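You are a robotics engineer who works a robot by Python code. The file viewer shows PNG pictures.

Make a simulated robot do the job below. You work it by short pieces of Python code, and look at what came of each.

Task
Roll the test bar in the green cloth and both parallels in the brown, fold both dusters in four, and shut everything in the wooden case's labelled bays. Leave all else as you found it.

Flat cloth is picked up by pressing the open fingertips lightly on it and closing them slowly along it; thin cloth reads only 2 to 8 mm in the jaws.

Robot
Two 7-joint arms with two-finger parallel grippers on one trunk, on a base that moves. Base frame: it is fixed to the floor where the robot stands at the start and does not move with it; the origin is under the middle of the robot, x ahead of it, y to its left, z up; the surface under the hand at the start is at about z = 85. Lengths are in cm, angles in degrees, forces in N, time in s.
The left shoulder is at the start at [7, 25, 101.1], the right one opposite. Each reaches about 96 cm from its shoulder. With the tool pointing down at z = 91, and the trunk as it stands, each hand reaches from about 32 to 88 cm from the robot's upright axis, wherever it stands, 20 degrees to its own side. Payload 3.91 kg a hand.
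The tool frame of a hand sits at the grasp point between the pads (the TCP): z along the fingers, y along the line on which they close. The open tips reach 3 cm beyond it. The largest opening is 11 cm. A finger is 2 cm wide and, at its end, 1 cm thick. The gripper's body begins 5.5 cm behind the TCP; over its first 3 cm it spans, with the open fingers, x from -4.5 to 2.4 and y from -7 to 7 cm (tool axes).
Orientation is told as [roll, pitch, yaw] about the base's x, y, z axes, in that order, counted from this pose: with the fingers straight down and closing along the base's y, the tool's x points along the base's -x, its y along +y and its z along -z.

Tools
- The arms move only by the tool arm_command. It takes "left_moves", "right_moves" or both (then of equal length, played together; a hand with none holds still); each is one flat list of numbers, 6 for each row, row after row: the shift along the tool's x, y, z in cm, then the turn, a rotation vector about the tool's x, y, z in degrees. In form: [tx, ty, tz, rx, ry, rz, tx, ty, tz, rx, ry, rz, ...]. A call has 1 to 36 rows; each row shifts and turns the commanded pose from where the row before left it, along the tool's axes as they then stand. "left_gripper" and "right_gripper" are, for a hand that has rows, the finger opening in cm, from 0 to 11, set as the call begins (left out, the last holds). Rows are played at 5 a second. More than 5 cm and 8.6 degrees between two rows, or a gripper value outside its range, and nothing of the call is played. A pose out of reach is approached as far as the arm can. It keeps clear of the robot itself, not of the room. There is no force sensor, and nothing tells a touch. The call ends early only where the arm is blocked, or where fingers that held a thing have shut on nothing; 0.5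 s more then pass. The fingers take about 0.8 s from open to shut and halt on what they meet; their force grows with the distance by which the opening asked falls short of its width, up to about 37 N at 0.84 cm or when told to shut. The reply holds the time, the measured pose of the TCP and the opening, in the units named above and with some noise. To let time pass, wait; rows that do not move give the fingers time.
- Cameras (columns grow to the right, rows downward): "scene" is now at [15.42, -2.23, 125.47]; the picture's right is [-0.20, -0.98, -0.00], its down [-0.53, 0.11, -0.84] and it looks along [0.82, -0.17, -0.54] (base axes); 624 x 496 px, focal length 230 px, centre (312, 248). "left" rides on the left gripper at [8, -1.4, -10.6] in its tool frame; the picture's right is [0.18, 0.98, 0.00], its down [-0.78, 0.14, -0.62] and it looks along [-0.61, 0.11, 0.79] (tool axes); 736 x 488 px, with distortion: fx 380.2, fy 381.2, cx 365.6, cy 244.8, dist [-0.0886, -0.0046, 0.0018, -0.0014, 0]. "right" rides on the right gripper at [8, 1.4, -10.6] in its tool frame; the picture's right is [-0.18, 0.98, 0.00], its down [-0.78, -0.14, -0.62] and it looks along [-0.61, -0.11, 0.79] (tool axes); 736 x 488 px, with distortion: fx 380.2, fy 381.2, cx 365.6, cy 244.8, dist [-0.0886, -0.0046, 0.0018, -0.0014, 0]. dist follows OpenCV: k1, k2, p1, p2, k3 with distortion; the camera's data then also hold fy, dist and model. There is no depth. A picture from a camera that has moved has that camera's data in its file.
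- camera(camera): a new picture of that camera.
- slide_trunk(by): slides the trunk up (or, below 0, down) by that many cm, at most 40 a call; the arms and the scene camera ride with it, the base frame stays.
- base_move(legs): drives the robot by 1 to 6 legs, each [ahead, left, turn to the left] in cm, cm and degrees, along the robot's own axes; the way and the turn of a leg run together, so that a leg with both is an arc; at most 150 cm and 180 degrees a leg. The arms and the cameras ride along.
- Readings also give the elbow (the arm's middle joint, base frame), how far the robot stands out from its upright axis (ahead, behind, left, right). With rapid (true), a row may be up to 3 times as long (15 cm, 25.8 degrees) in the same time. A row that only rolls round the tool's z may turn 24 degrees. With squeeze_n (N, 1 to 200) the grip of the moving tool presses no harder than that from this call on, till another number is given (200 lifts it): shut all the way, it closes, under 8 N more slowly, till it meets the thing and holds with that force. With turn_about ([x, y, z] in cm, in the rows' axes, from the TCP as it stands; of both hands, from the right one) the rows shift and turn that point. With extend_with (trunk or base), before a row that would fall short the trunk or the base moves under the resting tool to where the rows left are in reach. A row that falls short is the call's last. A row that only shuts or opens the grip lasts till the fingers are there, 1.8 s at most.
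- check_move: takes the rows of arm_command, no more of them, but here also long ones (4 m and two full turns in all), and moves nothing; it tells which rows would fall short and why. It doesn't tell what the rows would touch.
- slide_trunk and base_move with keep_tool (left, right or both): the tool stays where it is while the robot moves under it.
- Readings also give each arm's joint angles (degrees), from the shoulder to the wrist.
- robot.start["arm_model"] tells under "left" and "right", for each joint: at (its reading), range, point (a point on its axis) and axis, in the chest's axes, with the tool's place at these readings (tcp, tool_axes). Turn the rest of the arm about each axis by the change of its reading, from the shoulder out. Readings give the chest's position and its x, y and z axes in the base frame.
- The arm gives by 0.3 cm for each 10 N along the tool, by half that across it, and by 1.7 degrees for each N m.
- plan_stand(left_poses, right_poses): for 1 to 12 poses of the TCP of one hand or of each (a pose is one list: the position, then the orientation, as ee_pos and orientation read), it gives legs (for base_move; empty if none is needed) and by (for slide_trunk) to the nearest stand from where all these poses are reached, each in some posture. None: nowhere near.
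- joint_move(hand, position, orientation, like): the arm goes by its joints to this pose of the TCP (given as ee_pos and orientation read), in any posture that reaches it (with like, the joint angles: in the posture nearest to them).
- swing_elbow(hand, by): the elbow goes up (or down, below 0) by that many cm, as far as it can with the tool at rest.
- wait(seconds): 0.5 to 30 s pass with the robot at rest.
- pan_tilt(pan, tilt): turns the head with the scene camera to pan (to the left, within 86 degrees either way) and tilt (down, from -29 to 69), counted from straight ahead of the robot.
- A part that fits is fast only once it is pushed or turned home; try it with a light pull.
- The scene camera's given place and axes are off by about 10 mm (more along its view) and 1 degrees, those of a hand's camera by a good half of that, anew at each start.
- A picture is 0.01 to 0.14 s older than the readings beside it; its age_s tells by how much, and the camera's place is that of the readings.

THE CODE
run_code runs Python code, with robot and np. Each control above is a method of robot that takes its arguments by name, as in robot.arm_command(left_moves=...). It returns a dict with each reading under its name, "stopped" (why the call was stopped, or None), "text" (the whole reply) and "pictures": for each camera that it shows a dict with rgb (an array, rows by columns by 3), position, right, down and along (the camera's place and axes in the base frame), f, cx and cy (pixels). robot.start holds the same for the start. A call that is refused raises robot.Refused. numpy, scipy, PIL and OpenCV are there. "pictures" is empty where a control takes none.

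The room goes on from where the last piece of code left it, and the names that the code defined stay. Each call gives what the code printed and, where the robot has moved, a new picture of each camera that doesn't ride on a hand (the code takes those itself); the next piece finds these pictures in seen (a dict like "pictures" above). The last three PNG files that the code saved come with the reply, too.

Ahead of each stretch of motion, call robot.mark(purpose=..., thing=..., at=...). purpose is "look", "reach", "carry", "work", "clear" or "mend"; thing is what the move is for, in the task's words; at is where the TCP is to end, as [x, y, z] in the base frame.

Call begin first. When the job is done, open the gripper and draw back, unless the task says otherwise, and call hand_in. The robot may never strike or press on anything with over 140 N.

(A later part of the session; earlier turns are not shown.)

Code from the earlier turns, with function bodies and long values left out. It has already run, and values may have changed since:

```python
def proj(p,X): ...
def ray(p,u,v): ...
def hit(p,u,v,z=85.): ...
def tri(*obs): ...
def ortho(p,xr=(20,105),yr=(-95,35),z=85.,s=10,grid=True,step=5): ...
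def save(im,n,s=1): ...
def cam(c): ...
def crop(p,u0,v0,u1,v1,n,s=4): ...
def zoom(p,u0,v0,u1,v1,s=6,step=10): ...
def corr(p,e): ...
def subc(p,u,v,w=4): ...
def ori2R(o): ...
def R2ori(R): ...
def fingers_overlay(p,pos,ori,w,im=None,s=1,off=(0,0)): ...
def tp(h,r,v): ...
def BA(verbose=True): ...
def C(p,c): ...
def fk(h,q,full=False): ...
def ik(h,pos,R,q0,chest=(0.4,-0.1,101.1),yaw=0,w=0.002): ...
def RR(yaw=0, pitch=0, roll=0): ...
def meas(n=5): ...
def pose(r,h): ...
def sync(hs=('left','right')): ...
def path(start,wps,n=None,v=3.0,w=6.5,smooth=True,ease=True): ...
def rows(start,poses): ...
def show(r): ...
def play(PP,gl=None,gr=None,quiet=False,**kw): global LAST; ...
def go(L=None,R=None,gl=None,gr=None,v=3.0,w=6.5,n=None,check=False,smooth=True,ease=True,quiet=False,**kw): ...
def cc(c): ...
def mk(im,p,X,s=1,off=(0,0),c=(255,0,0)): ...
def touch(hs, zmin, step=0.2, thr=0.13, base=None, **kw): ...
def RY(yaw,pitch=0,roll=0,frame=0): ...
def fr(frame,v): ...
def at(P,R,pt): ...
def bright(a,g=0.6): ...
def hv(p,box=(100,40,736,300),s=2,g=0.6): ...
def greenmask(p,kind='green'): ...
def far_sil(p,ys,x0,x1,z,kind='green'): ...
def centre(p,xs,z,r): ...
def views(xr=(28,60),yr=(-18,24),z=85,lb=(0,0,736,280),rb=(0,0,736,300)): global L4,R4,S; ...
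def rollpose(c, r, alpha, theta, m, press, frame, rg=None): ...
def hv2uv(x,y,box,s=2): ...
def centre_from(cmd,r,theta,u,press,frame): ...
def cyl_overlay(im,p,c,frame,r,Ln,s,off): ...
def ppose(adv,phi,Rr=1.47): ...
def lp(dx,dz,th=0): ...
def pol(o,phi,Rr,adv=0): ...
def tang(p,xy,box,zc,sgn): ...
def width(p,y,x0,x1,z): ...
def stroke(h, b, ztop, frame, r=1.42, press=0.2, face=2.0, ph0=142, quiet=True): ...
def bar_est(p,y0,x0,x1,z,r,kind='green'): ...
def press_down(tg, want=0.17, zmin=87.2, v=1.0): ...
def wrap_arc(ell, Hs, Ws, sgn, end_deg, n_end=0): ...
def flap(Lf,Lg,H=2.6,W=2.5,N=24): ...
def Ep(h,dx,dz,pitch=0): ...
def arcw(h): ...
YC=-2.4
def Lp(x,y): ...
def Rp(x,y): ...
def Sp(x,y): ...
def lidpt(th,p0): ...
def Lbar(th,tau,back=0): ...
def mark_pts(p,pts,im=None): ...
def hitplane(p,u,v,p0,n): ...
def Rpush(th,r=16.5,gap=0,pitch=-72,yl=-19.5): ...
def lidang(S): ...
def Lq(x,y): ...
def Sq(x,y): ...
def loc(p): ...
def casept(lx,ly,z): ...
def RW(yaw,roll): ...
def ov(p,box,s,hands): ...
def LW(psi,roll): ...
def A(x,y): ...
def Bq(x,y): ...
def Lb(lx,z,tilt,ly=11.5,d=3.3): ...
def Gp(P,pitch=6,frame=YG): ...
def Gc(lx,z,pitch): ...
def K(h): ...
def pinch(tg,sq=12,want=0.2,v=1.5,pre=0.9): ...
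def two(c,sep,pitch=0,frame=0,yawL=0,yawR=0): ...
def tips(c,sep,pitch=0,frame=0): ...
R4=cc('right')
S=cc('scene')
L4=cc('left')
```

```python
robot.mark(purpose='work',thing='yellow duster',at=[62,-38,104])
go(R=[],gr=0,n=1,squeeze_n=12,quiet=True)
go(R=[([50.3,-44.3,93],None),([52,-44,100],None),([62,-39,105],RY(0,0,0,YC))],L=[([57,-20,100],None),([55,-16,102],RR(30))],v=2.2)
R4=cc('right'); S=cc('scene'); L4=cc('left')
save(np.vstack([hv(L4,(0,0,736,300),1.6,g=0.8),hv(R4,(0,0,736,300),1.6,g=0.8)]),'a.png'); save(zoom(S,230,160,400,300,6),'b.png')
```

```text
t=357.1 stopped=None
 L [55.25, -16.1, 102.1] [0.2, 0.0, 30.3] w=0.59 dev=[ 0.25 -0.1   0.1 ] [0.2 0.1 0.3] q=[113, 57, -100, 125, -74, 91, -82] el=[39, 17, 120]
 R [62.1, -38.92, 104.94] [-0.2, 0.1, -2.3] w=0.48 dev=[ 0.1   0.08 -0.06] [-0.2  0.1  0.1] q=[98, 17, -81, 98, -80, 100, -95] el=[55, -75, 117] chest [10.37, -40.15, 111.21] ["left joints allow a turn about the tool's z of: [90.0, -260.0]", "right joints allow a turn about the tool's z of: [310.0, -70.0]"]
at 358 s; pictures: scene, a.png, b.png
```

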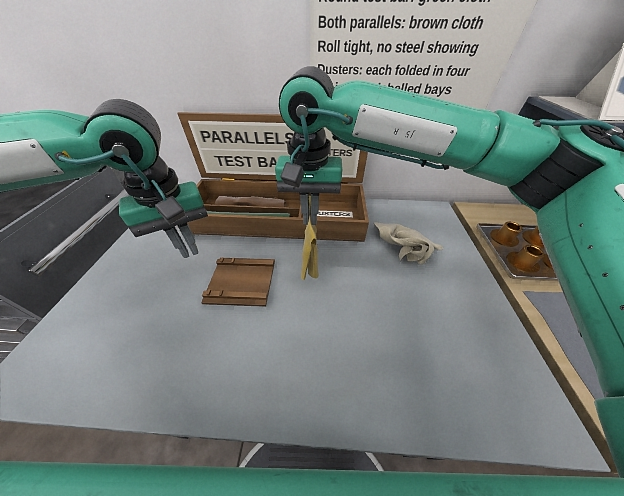

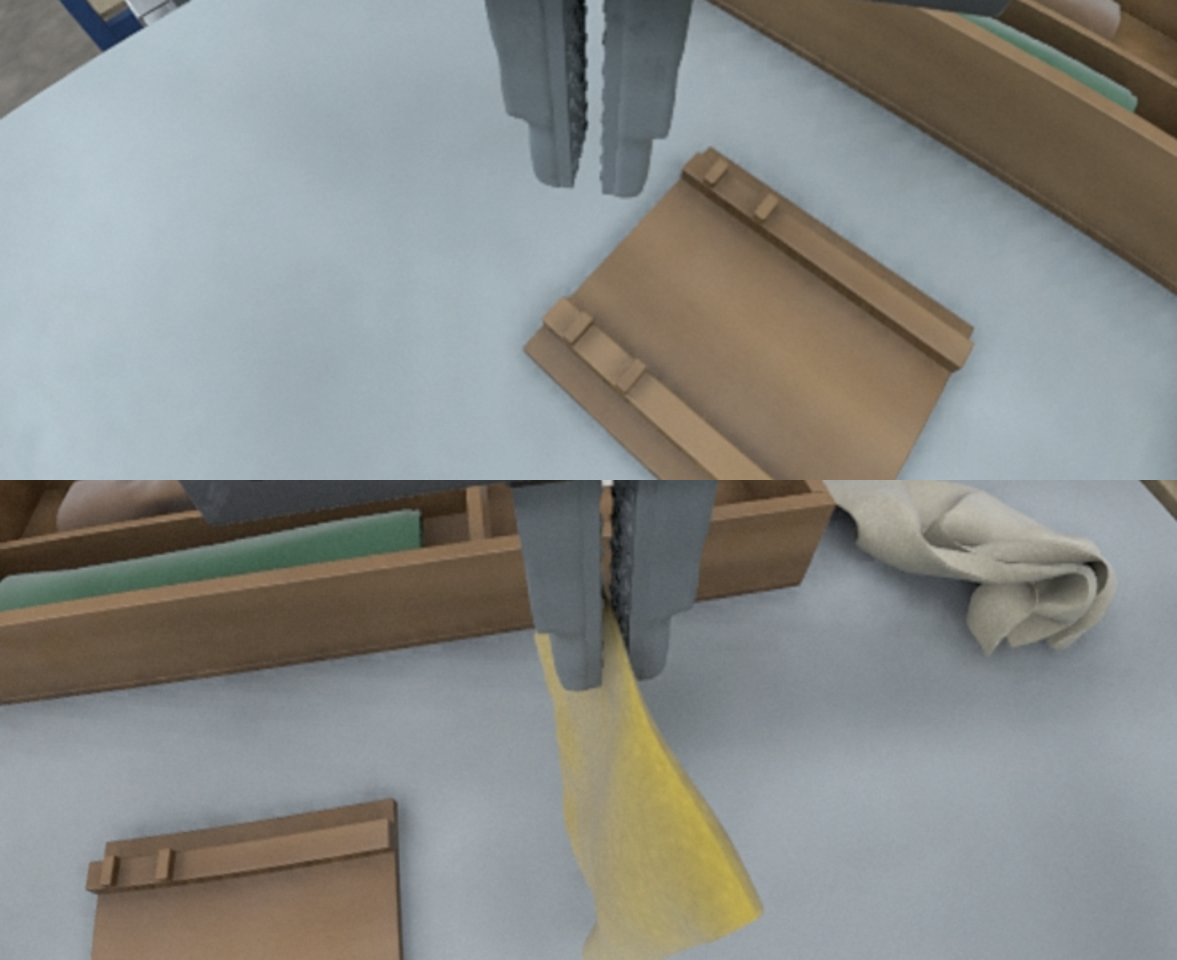

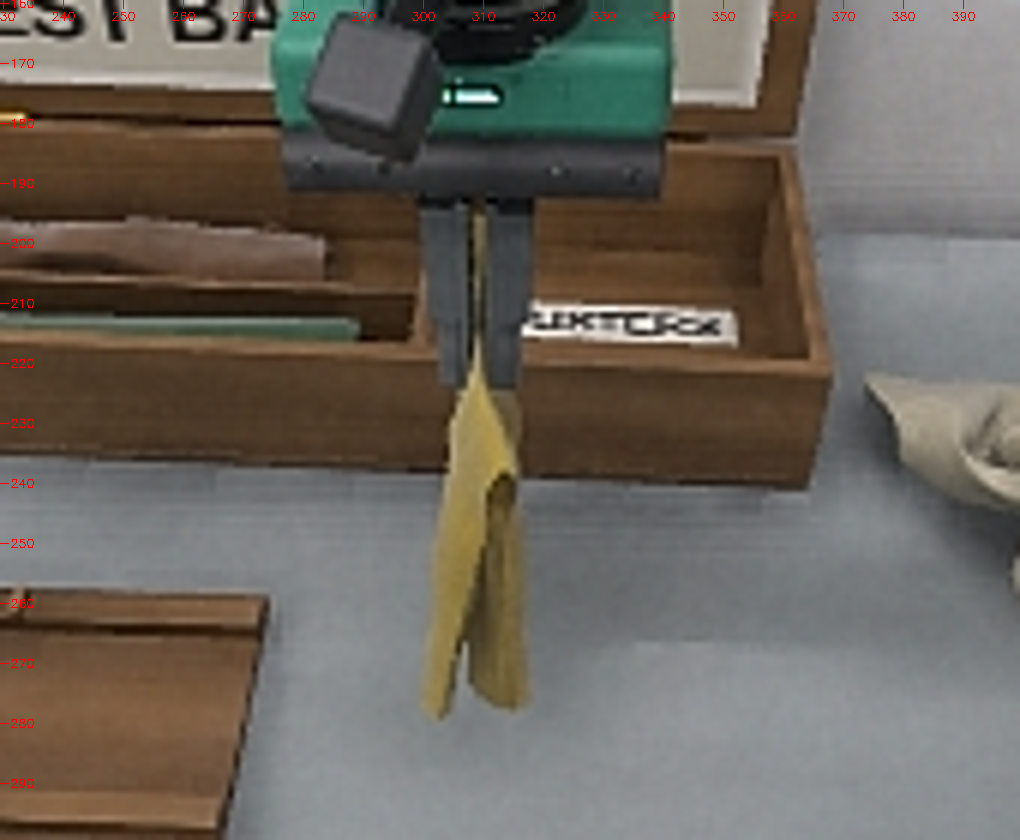

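```python
OFFR=np.array([-0.3,0.4,0.35])
def Rt(lx,ly,z,roll=0,pitch=0): return at(casept(lx,ly,z)+OFFR,RY(0,pitch,roll,YC),[0,0,3])
Rw=[Rt(-4,-7,104,0,-3),Rt(6,-4,104.2,0,-4),Rt(10.35,-3.3,103.2,2,-4),Rt(10.35,-5,100.6,4,-3),Rt(10.35,-10.3,97.6,8,-2),Rt(10.35,-15.3,93,12),Rt(10.35,-18.5,89.3,13),Rt(10.35,-21,86.9,12)]
go(R=Rw,v=2,check=True)
robot.mark(purpose='carry',thing='yellow duster',at=list(Rw[-1][0]))
go(R=Rw,v=2.0)
R4=cc('right'); S=cc('scene')
save(hv(R4,(0,0,736,330),1.8,g=0.7),'a.png'); save(zoom(S,270,140,400,260,7),'b.png')
```

```text
30 rows; every row is in reach
t=364.2 stopped=None
 L [55.2, -16.12, 102.1] [0.0, 0.1, 30.2] w=0.59 dev=[ 0.2  -0.12  0.1 ] [-0.1  0.1  0.2] q=[113, 57, -100, 125, -74, 91, -83] el=[39, 17, 120]
 R [84.19, -49.63, 90.09] [12.2, 0.1, -2.4] w=0.48 dev=[ 0.    0.01 -0.09] [ 0.2  0.1 -0. ] q=[84, 20, -83, 63, -88, 84, -135] el=[55, -77, 108] chest [10.4, -40.22, 111.2] ["right joints allow a turn about the tool's z of: [310.0, -30.0]"]
at 364 s; pictures: scene, a.png, b.png
```

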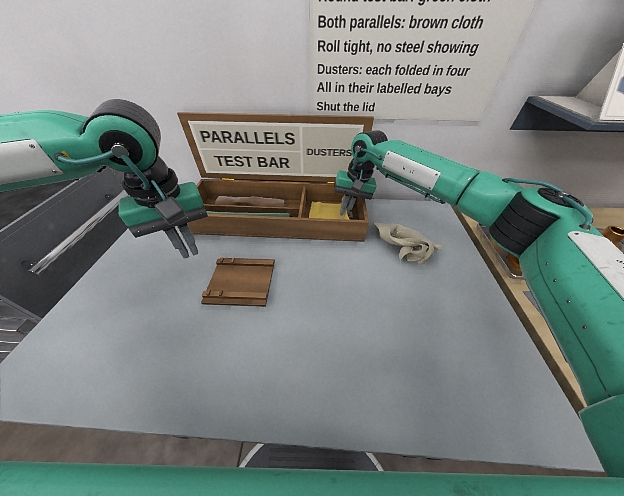

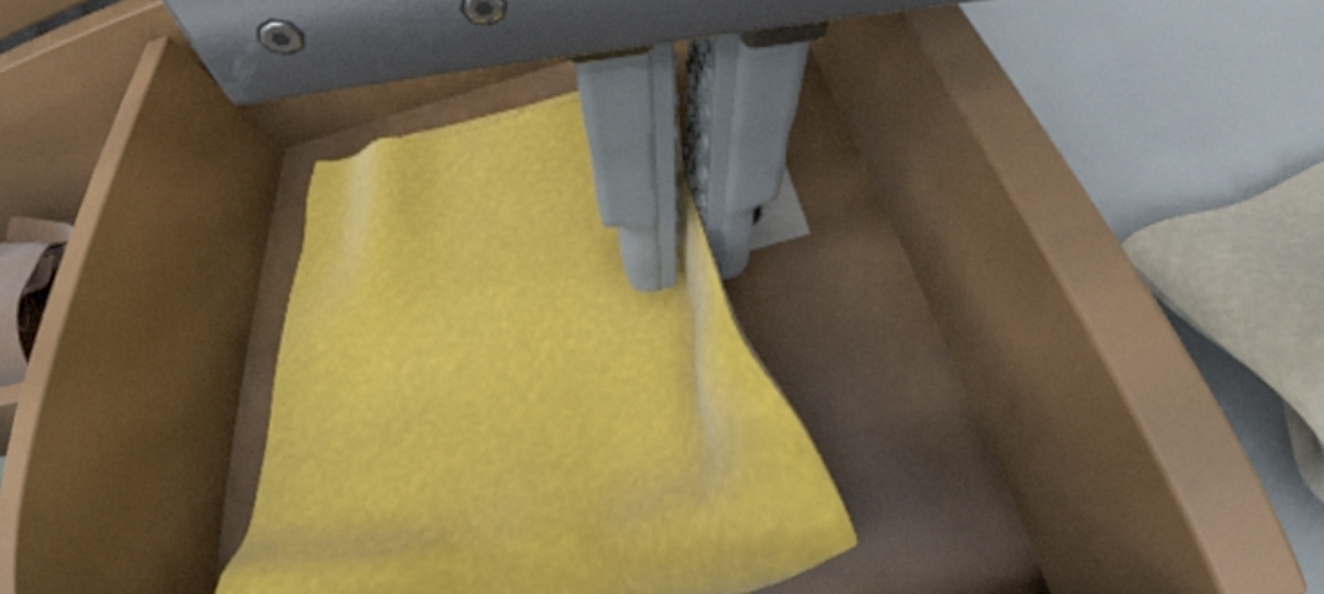

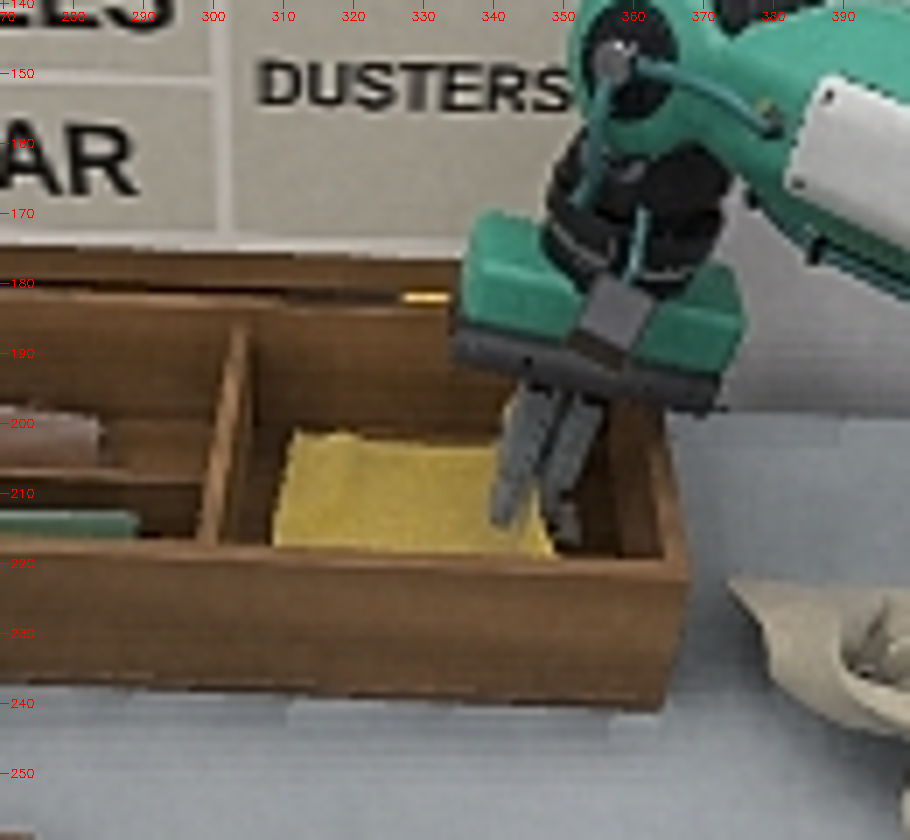

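```python
robot.mark(purpose='clear',thing='yellow duster',at=list(Rt(7,-21,97)[0]))
go(R=[],gr=2.2,n=2,quiet=True)
go(R=[Rt(10.35,-22.2,88.2,7),Rt(10.2,-22.8,90.2,3),Rt(9,-22.5,94,0),Rt(6.5,-22,98,0)],v=1.8)
R4=cc('right'); S=cc('scene')
save(hv(R4,(0,0,736,330),1.8,g=0.7),'a.png'); save(bright(ortho(R4,(72,96),(-60,-32),z=86.6,s=30,step=2),0.7),'b.png')
```

```text
t=367.1 stopped=None
 L [55.2, -16.09, 102.09] [0.0, 0.1, 30.2] w=0.59 dev=[ 0.2  -0.09  0.09] [-0.1  0.1  0.2] q=[113, 57, -100, 125, -74, 91, -83] el=[39, 17, 120]
 R [80.37, -49.72, 101.31] [-0.2, -0.1, -2.3] w=2.16 dev=[ 0.05  0.13 -0.04] [-0.2 -0.1  0.1] q=[95, 19, -84, 70, -88, 98, -127] el=[55, -77, 115] chest [10.38, -40.19, 111.2] ["right joints allow a turn about the tool's z of: [300.0, -40.0]"]
at 367 s; pictures: scene, a.png, b.png
```

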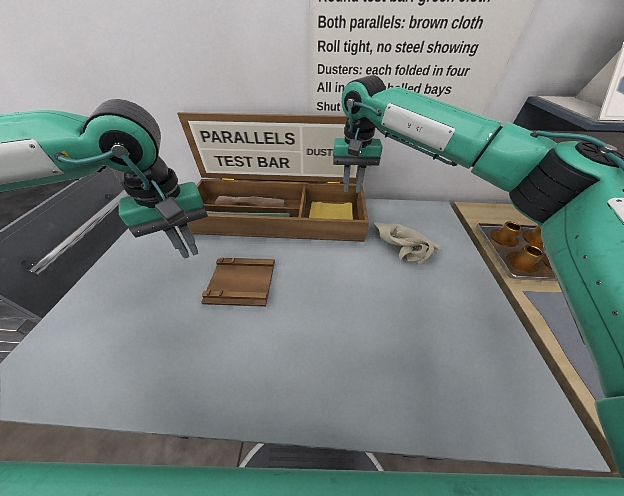

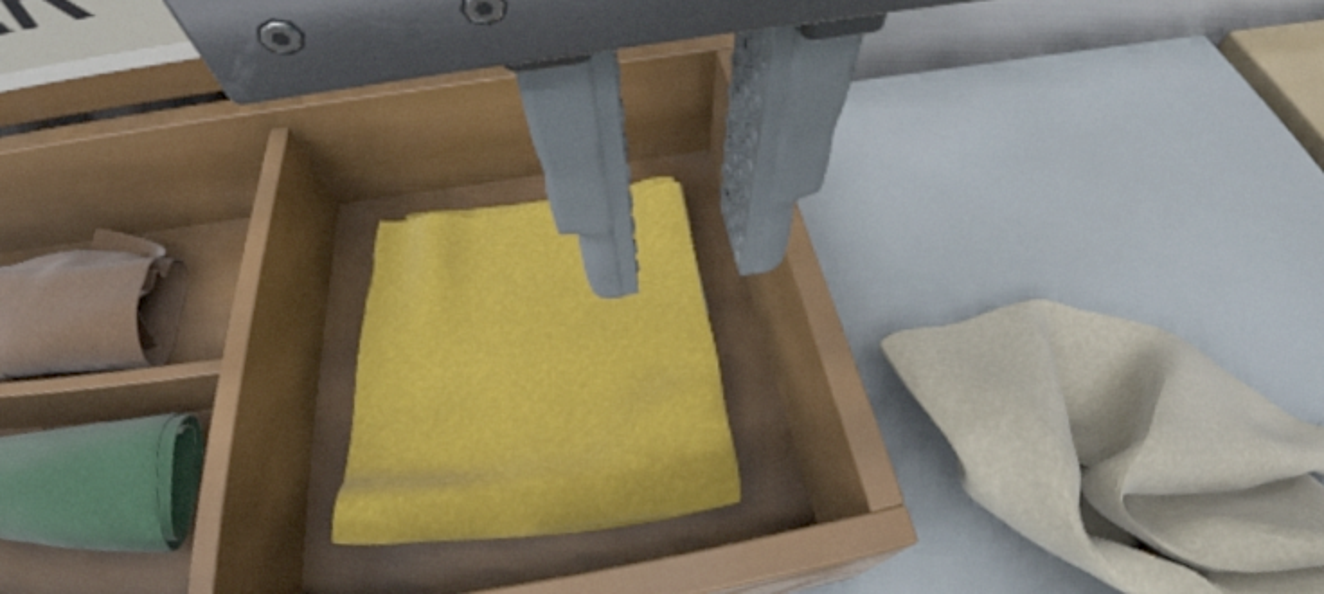

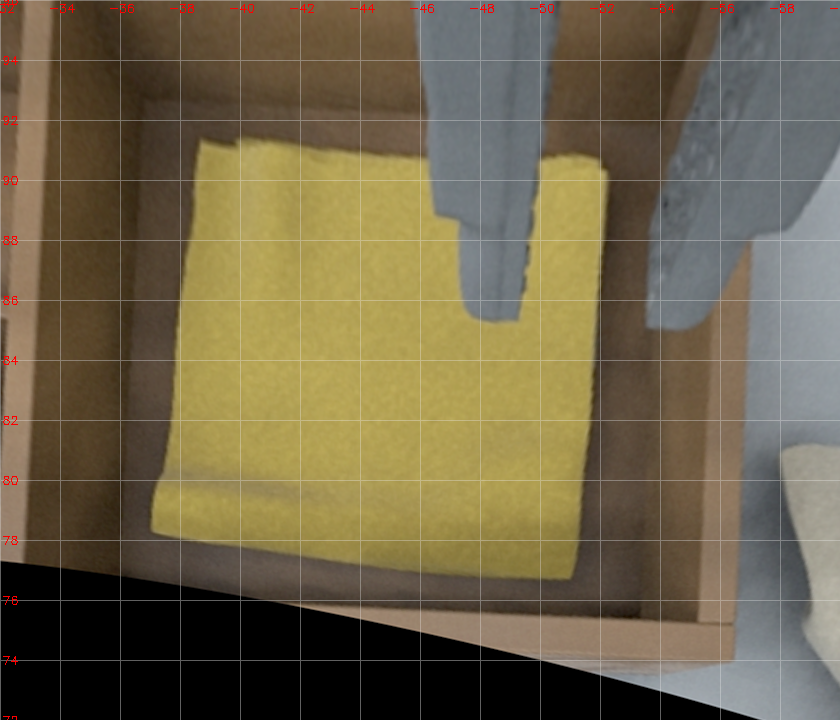

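```python
Ra=R4
robot.mark(purpose='reach',thing='cream duster',at=[66.5,-65,97])
go(R=[([74,-57,101],RR(-3)),([66.5,-65.5,97],RR(-5,-8))],gr=5.0,v=3)
R4=cc('right'); S=cc('scene')
save(hv(R4,(100,0,560,290),2.8,g=0.9),'a.png'); save(zoom(S,365,205,455,275,12),'b.png'); save(hv(Ra,(0,0,300,200),3.5,g=0.9),'c.png')
```

```text
t=369.4 stopped=None
 L [55.21, -16.16, 102.1] [0.1, 0.1, 30.2] w=0.59 dev=[ 0.21 -0.16  0.1 ] [0.  0.1 0.2] q=[113, 57, -100, 125, -74, 91, -83] el=[39, 17, 120]
 R [66.55, -65.5, 96.97] [0.6, -7.8, -4.9] w=4.98 dev=[ 0.05  0.   -0.03] [-0.1  0.2  0.1] q=[92, 53, -84, 111, -94, 92, -117] el=[43, -96, 112] chest [10.34, -40.27, 111.19] ["right joints allow a turn about the tool's z of: [290.0, -50.0]"]
at 369 s; pictures: scene, a.png, b.png, c.png
```

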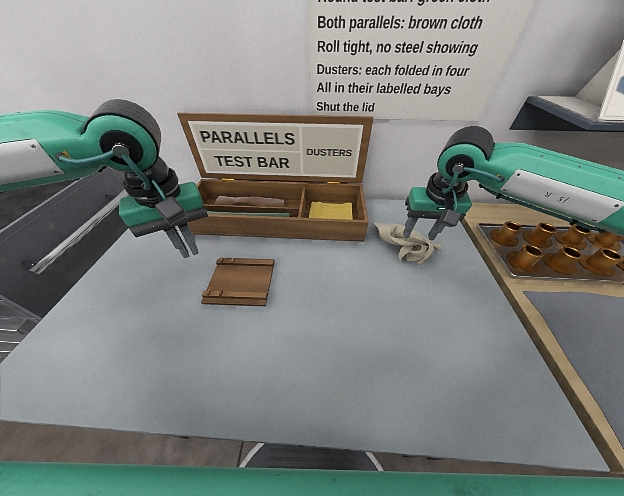

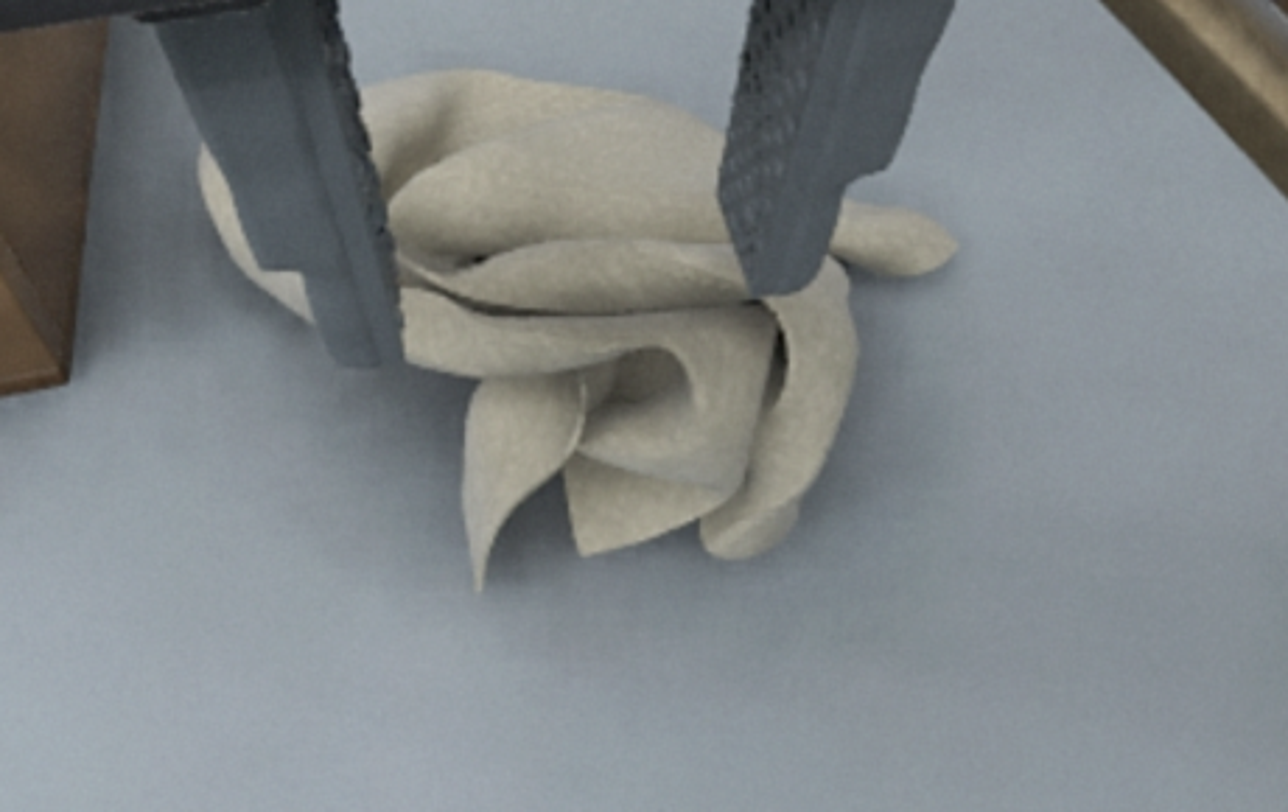

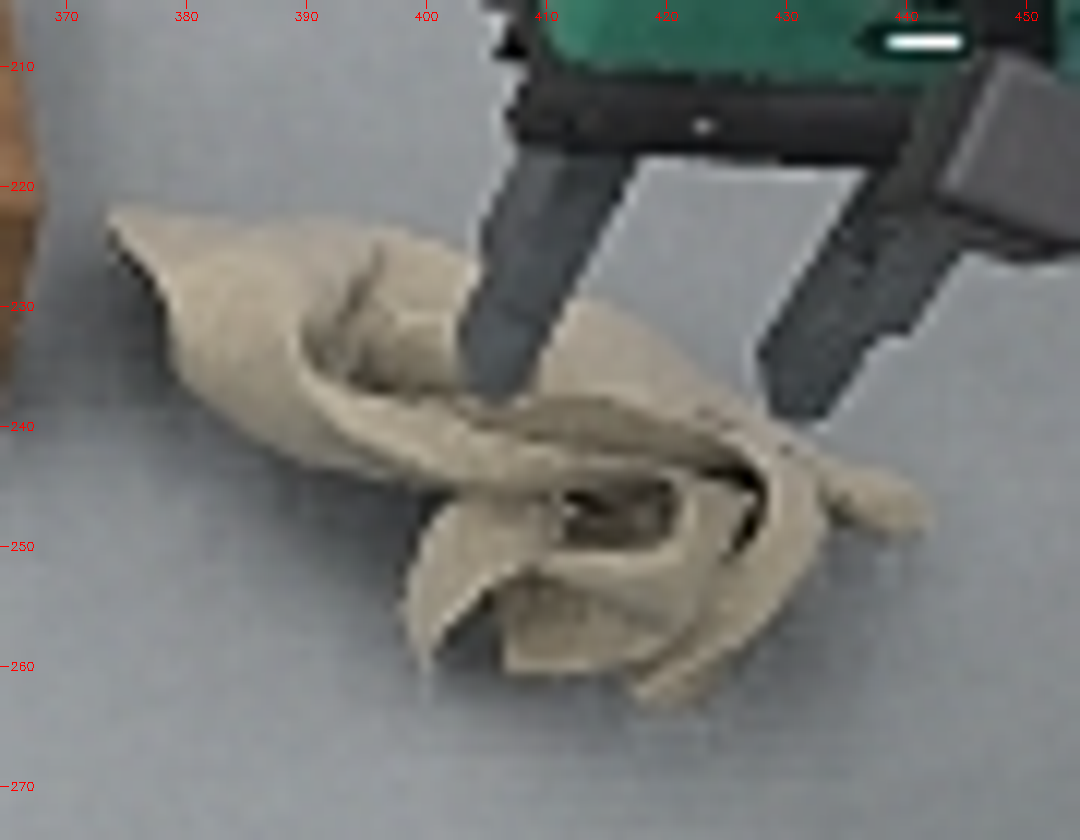

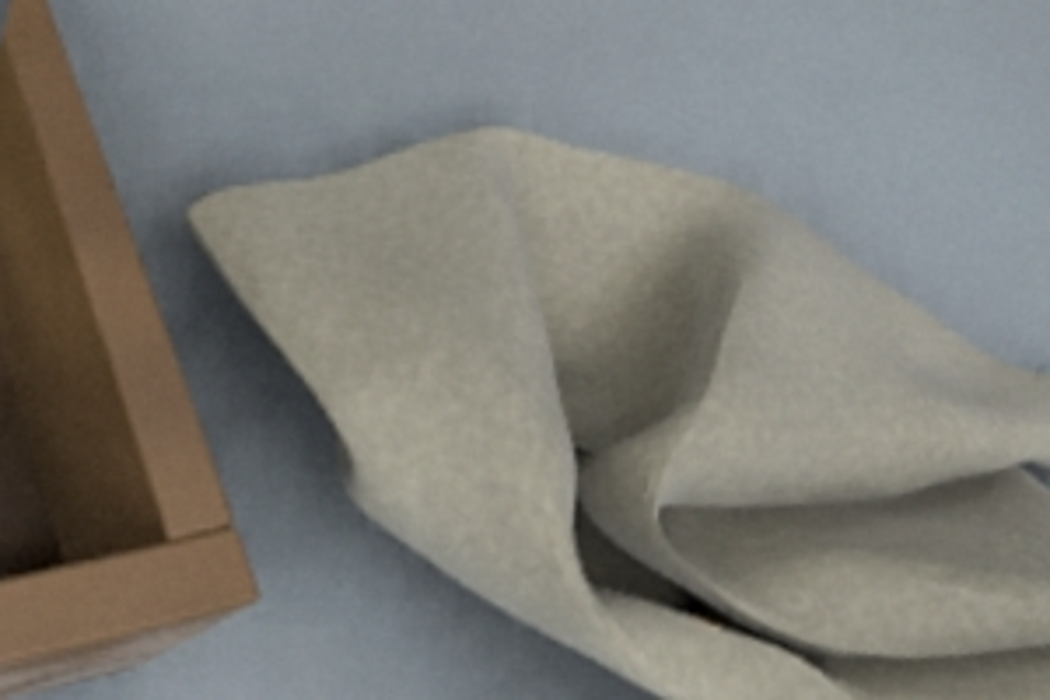

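```python
Bx=(100,0,560,290)
def Rq(x,y): return (R4,)+hv2uv(x,y,Bx,2.8)
def Sz(x,y): return (S,365+(x+.5)/12-.5,205+(y+.5)/12-.5)
for nm,a,b in(('P1',(479,594),(428,672)),('P2',(584,555),(505,668)),('cross',(580,447),(528,568)),('right tip',(957,246),(935,520)),('knob',(735,558),(665,708)),('P2 right',(727,492),(680,635))):
    print(nm,tri(Rq(*a),Sz(*b)),hit(*Rq(*a),85.4).round(1),hit(*Sz(*b),85.0).round(1))
save(np.hstack([bright(ortho(R4,(60,84),(-80,-56),z=85.5,s=30,step=2),0.9),bright(ortho(R4,(60,84),(-80,-56),z=87.5,s=30,step=2),0.9)]),'a.png')
```

```text
P1 (array([ 65.72, -63.28,  86.03]), array([0.25, 0.25])) [ 66.2 -63.1  85.4] [ 66.4 -63.9  85. ]
P2 (array([ 66.29, -65.43,  85.39]), array([0.11, 0.11])) [ 66.4 -65.4  85.4] [ 66.5 -65.7  85. ]
cross (array([ 67.68, -65.8 ,  87.2 ]), array([0.09, 0.09])) [ 68.7 -66.   85.4] [ 69.7 -67.1  85. ]
right tip (array([ 71.29, -76.97,  85.17]), array([0.15, 0.15])) [ 71.2 -76.6  85.4] [ 71.5 -77.3  85. ]
knob (array([ 65.2 , -68.47,  85.45]), array([0.3, 0.3])) [ 65.4 -68.2  85.4] [ 65.4 -69.   85. ]
P2 right (array([ 65.79, -68.38,  87.25]), array([0.3, 0.3])) [ 66.8 -68.6  85.4] [ 67.6 -70.   85. ]
at 369 s; pictures: a.png
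```

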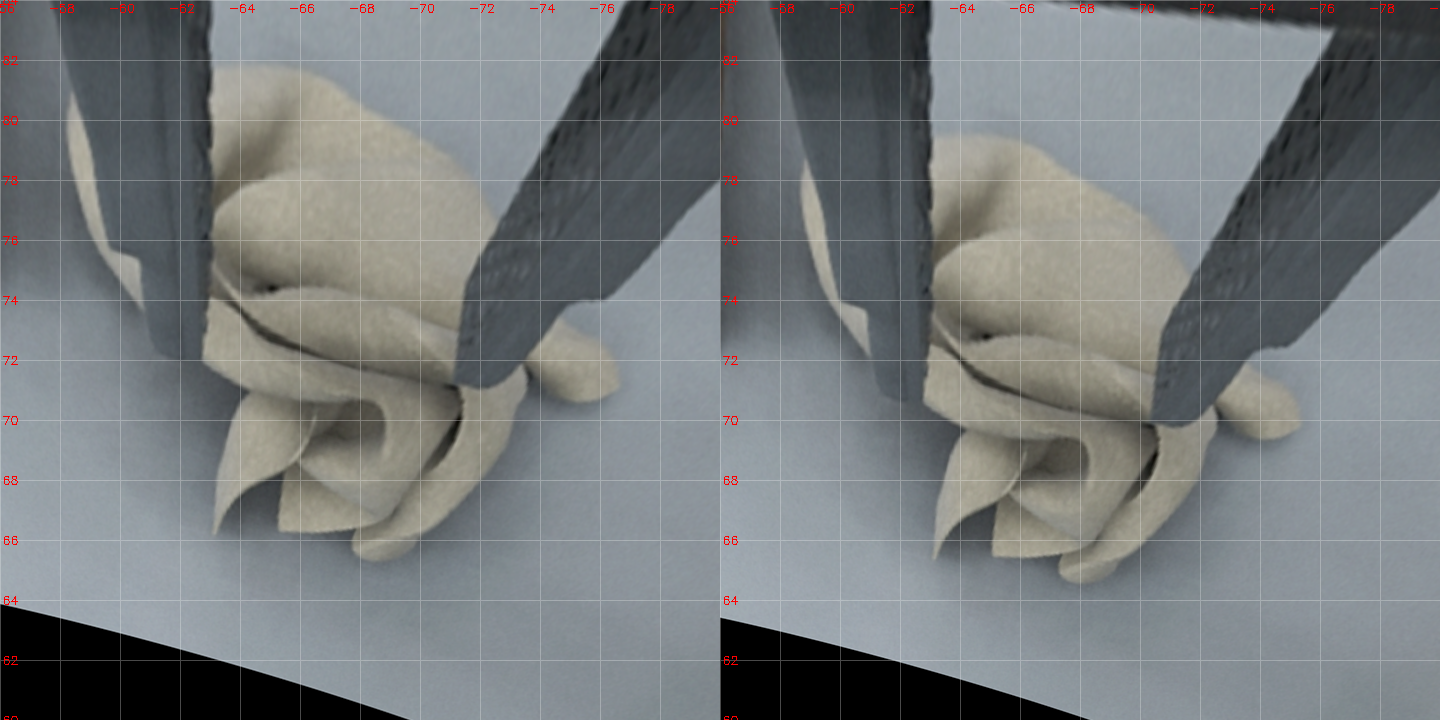

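```python
robot.mark(purpose='reach',thing='cream duster',at=[67.4,-63.9,88.5])
go(R=[([67.3,-64.0,93],RR(-8,-2)),([67.4,-63.9,89.6],RR(-8))],gr=2.9,v=1.8,quiet=True)
R4=cc('right'); im0=hv(R4,(150,0,586,260),2.2,g=0.9)
pinch({'right':([67.4,-63.9,88.35],RR(-8))},sq=0,want=0.15,pre=0)
R4=cc('right'); save(np.vstack([im0,hv(R4,(150,0,586,260),2.2,g=0.9)]),'a.png')
```

```text
{'right': (np.float64(0.35), 88.64)}
{'right': (0.22, [67.46, -63.81, 88.78])}
at 375 s; pictures: scene, a.png
```

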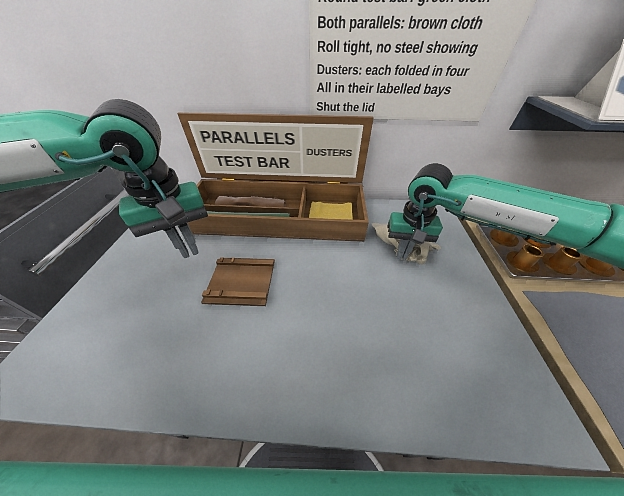

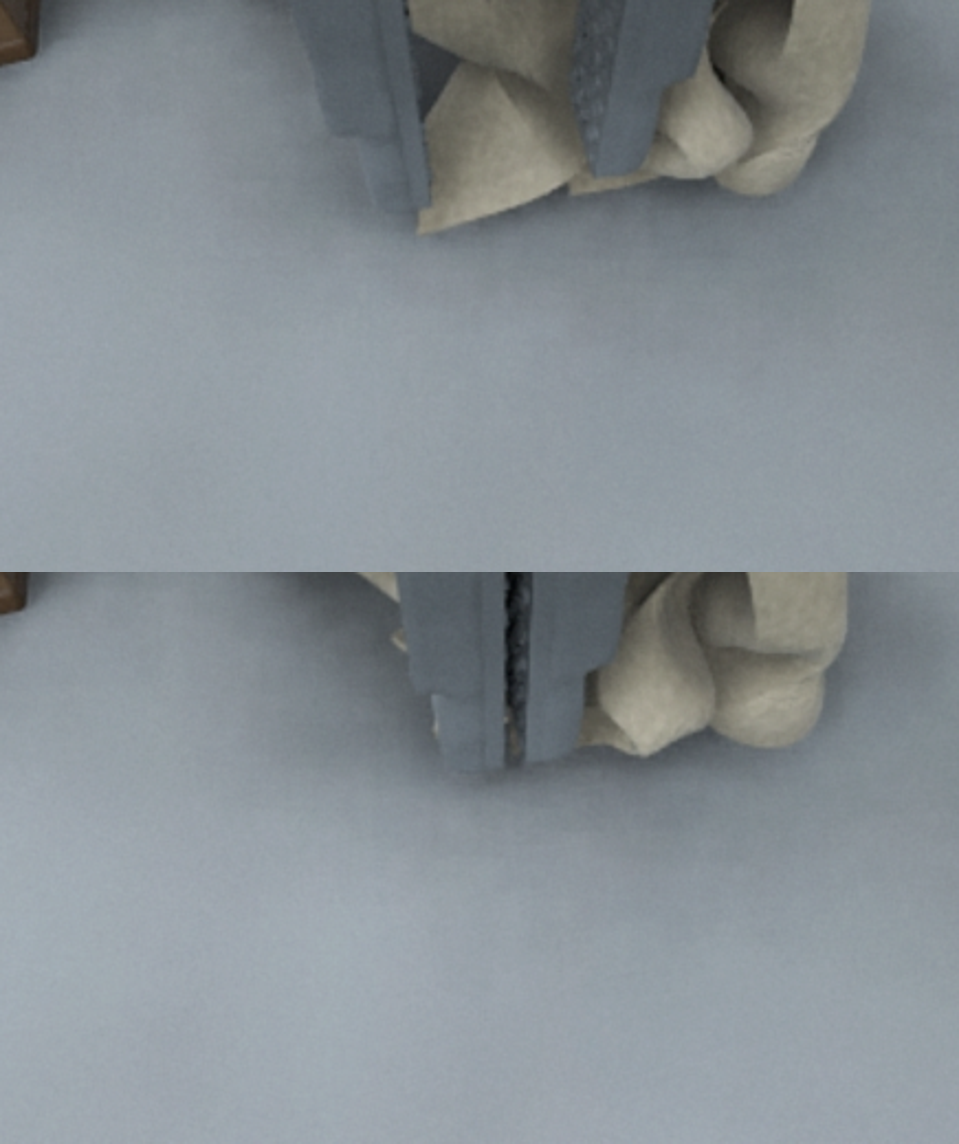

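```python
robot.mark(purpose='work',thing='cream duster',at=[62,-60,104])
go(R=[],gr=0,n=1,squeeze_n=15,quiet=True)
go(R=[([66.5,-63.8,92],None),([63,-62,103],RR(-5,-8))],v=2.0)
R4=cc('right'); S=cc('scene')
save(hv(R4,(100,0,636,300),2.2,g=0.9),'a.png'); save(zoom(S,345,170,485,300,8),'b.png')
```

```text
t=378.4 stopped=None
 L [55.2, -16.17, 102.12] [0.1, 0.1, 30.2] w=0.59 dev=[ 0.2  -0.17  0.12] [0.  0.1 0.2] q=[113, 57, -100, 125, -74, 91, -83] el=[39, 17, 120]
 R [63.06, -61.92, 103.05] [0.6, -7.6, -5.0] w=0.22 dev=[0.06 0.08 0.05] [-0.1  0.4  0. ] q=[97, 50, -82, 115, -87, 97, -109] el=[44, -94, 115] chest [10.33, -40.3, 111.18] ["right joints allow a turn about the tool's z of: [280.0, -60.0]"]
at 379 s; pictures: scene, a.png, b.png
```

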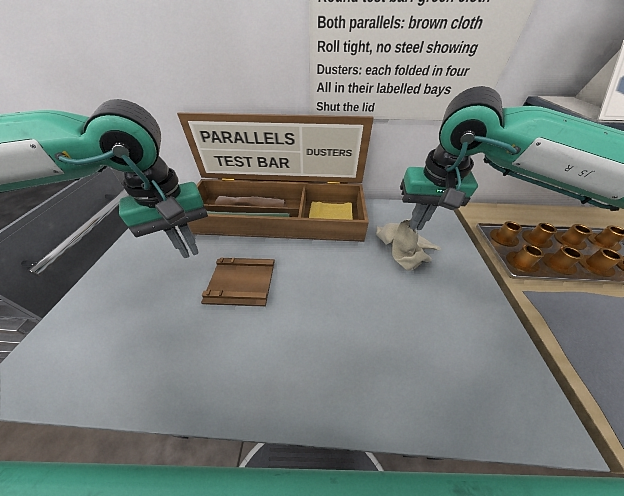

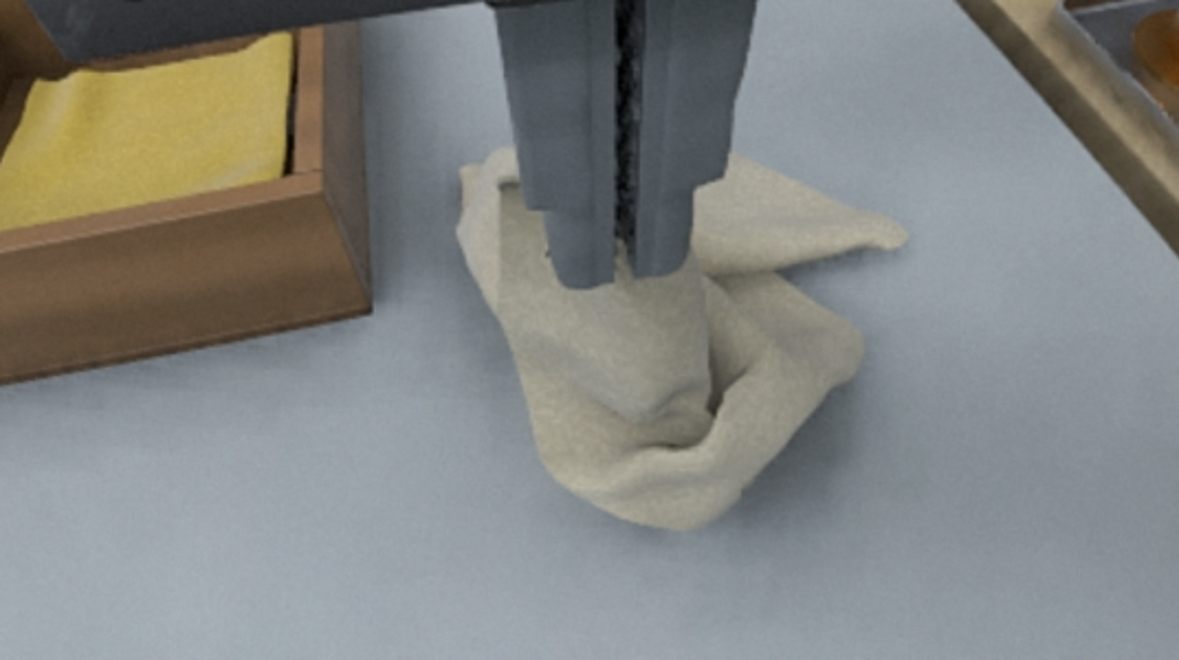

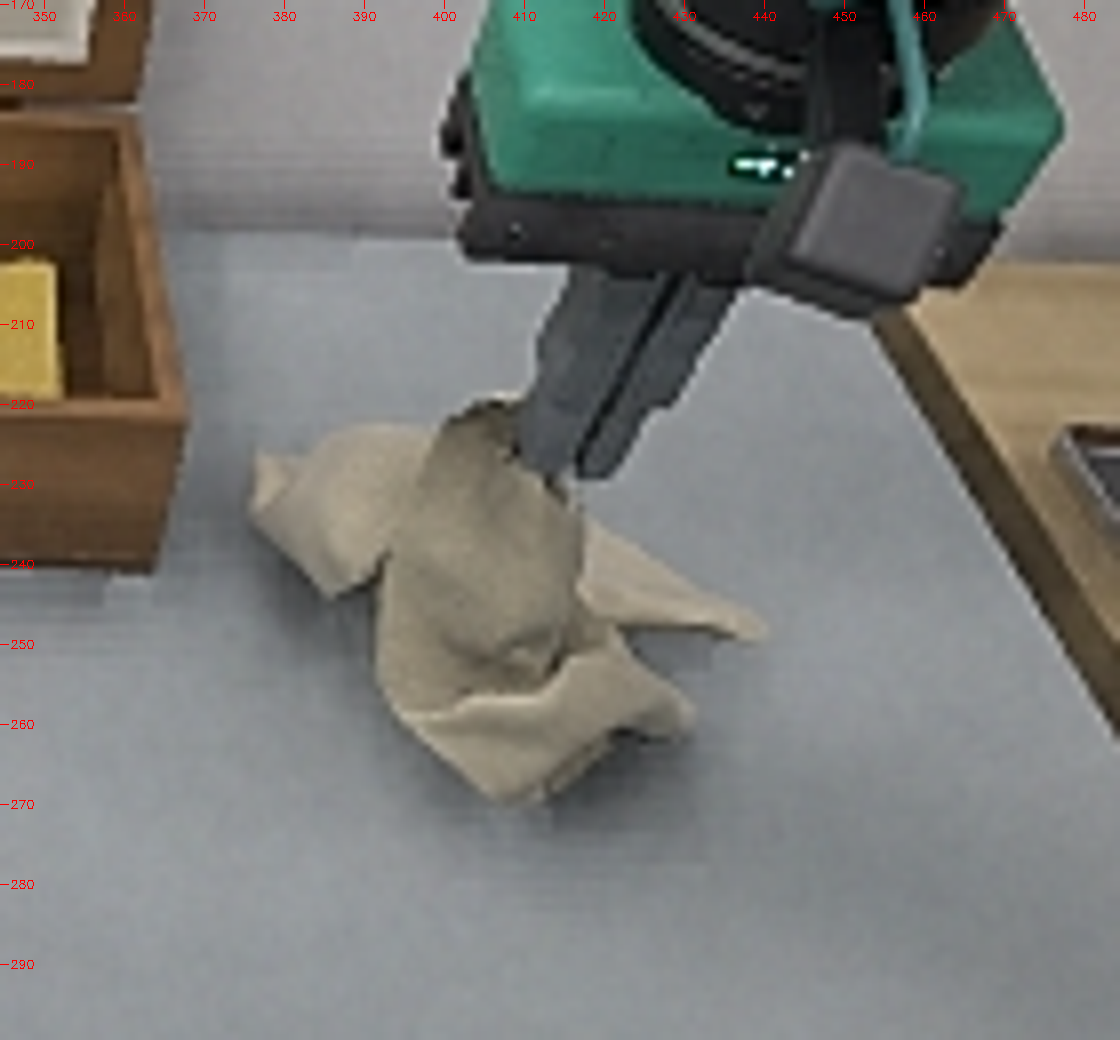

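```python
Rw=[([62.5,-60.5,113],RR(-3,-25)),([61,-56,122],RR(0,-42)),([60,-53,126.5],RR(0,-48))]
go(R=Rw,v=2.6,check=True)
robot.mark(purpose='work',thing='cream duster',at=[60,-53,126.5])
go(R=Rw,v=2.6)
R4=cc('right'); S=cc('scene'); L4=cc('left')
save(hv(R4,(100,0,636,300),2,g=0.9),'a.png'); save(zoom(S,300,70,460,300,5),'b.png')
```

```text
12 rows; every row is in reach
t=382.2 stopped=None
 L [55.19, -16.14, 102.11] [0.0, 0.1, 30.2] w=0.59 dev=[ 0.19 -0.14  0.11] [-0.1  0.1  0.2] q=[113, 57, -100, 125, -74, 91, -83] el=[39, 17, 120]
 R [60.05, -52.87, 126.41] [-0.2, -47.8, 0.0] w=0.22 dev=[ 0.05  0.13 -0.09] [-0.1  0.2 -0.1] q=[119, 37, -73, 120, -100, 102, -101] el=[45, -88, 128] chest [10.31, -40.26, 111.23] ["right joints allow a turn about the tool's z of: [270.0, -70.0]"]
at 383 s; pictures: scene, a.png, b.png
```

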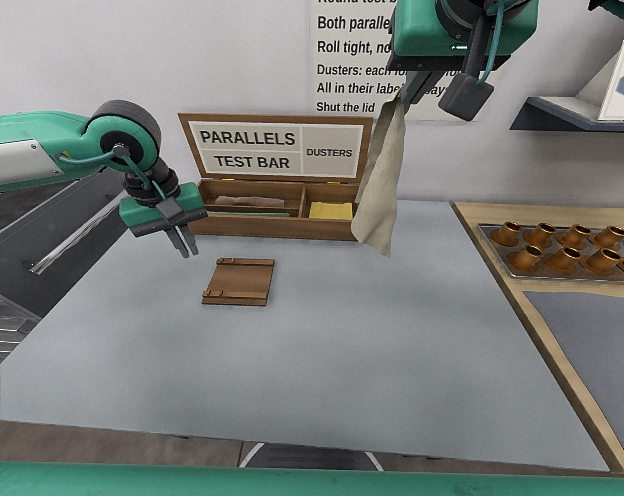

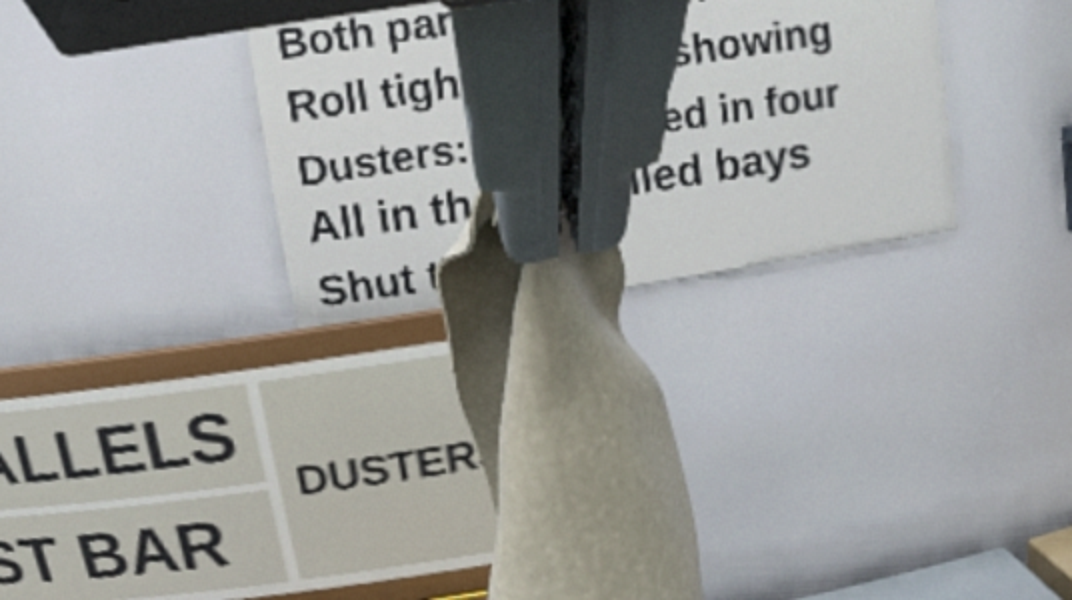

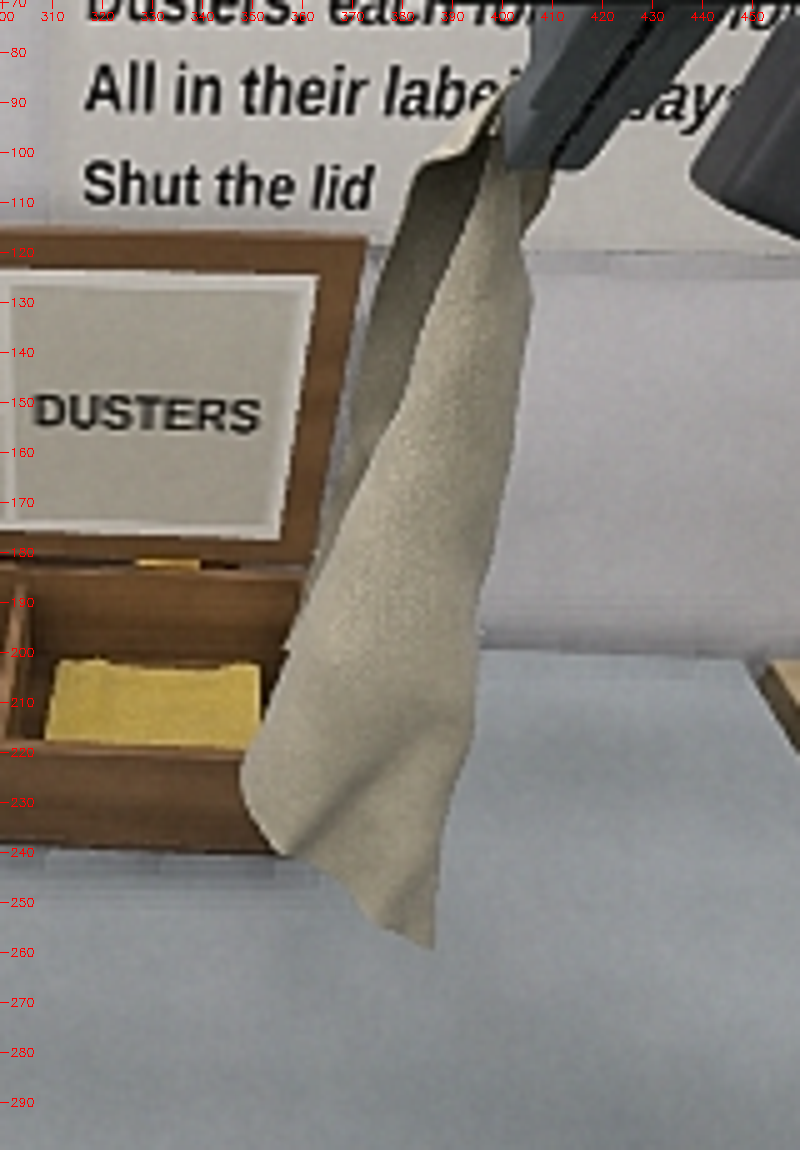

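```python
RLa=RR(90,0,-78)
Lw=[([58,-24,103],RR(65,0,-35)),([61,-33,101],RLa)]
go(L=Lw,v=3,w=7,check=True)
robot.mark(purpose='reach',thing='cream duster',at=[61,-33,101])
go(L=Lw,gl=3.5,v=3,w=7)
S=cc('scene'); L4=cc('left')
save(hv(L4,(100,0,636,330),2.2,g=0.9),'a.png'); save(zoom(S,260,70,460,300,4),'b.png')
```

```text
17 rows; every row is in reach
t=390.1 stopped=None
 L [61.26, -33.05, 101.1] [1.1, 78.0, 91.4] w=3.47 dev=[ 0.26 -0.05  0.1 ] [-0.   0.2  0.3] q=[77, 56, -83, 116, -31, 32, -71] el=[41, 17, 106]
 R [60.08, -52.91, 126.43] [-0.2, -47.8, 0.0] w=0.22 dev=[ 0.08  0.09 -0.07] [-0.1  0.2 -0.1] q=[119, 38, -72, 120, -100, 102, -101] el=[45, -88, 128] chest [10.31, -40.27, 111.12] ["left joints allow a turn about the tool's z of: [130.0, -310.0]"]
at 390 s; pictures: scene, a.png, b.png
```

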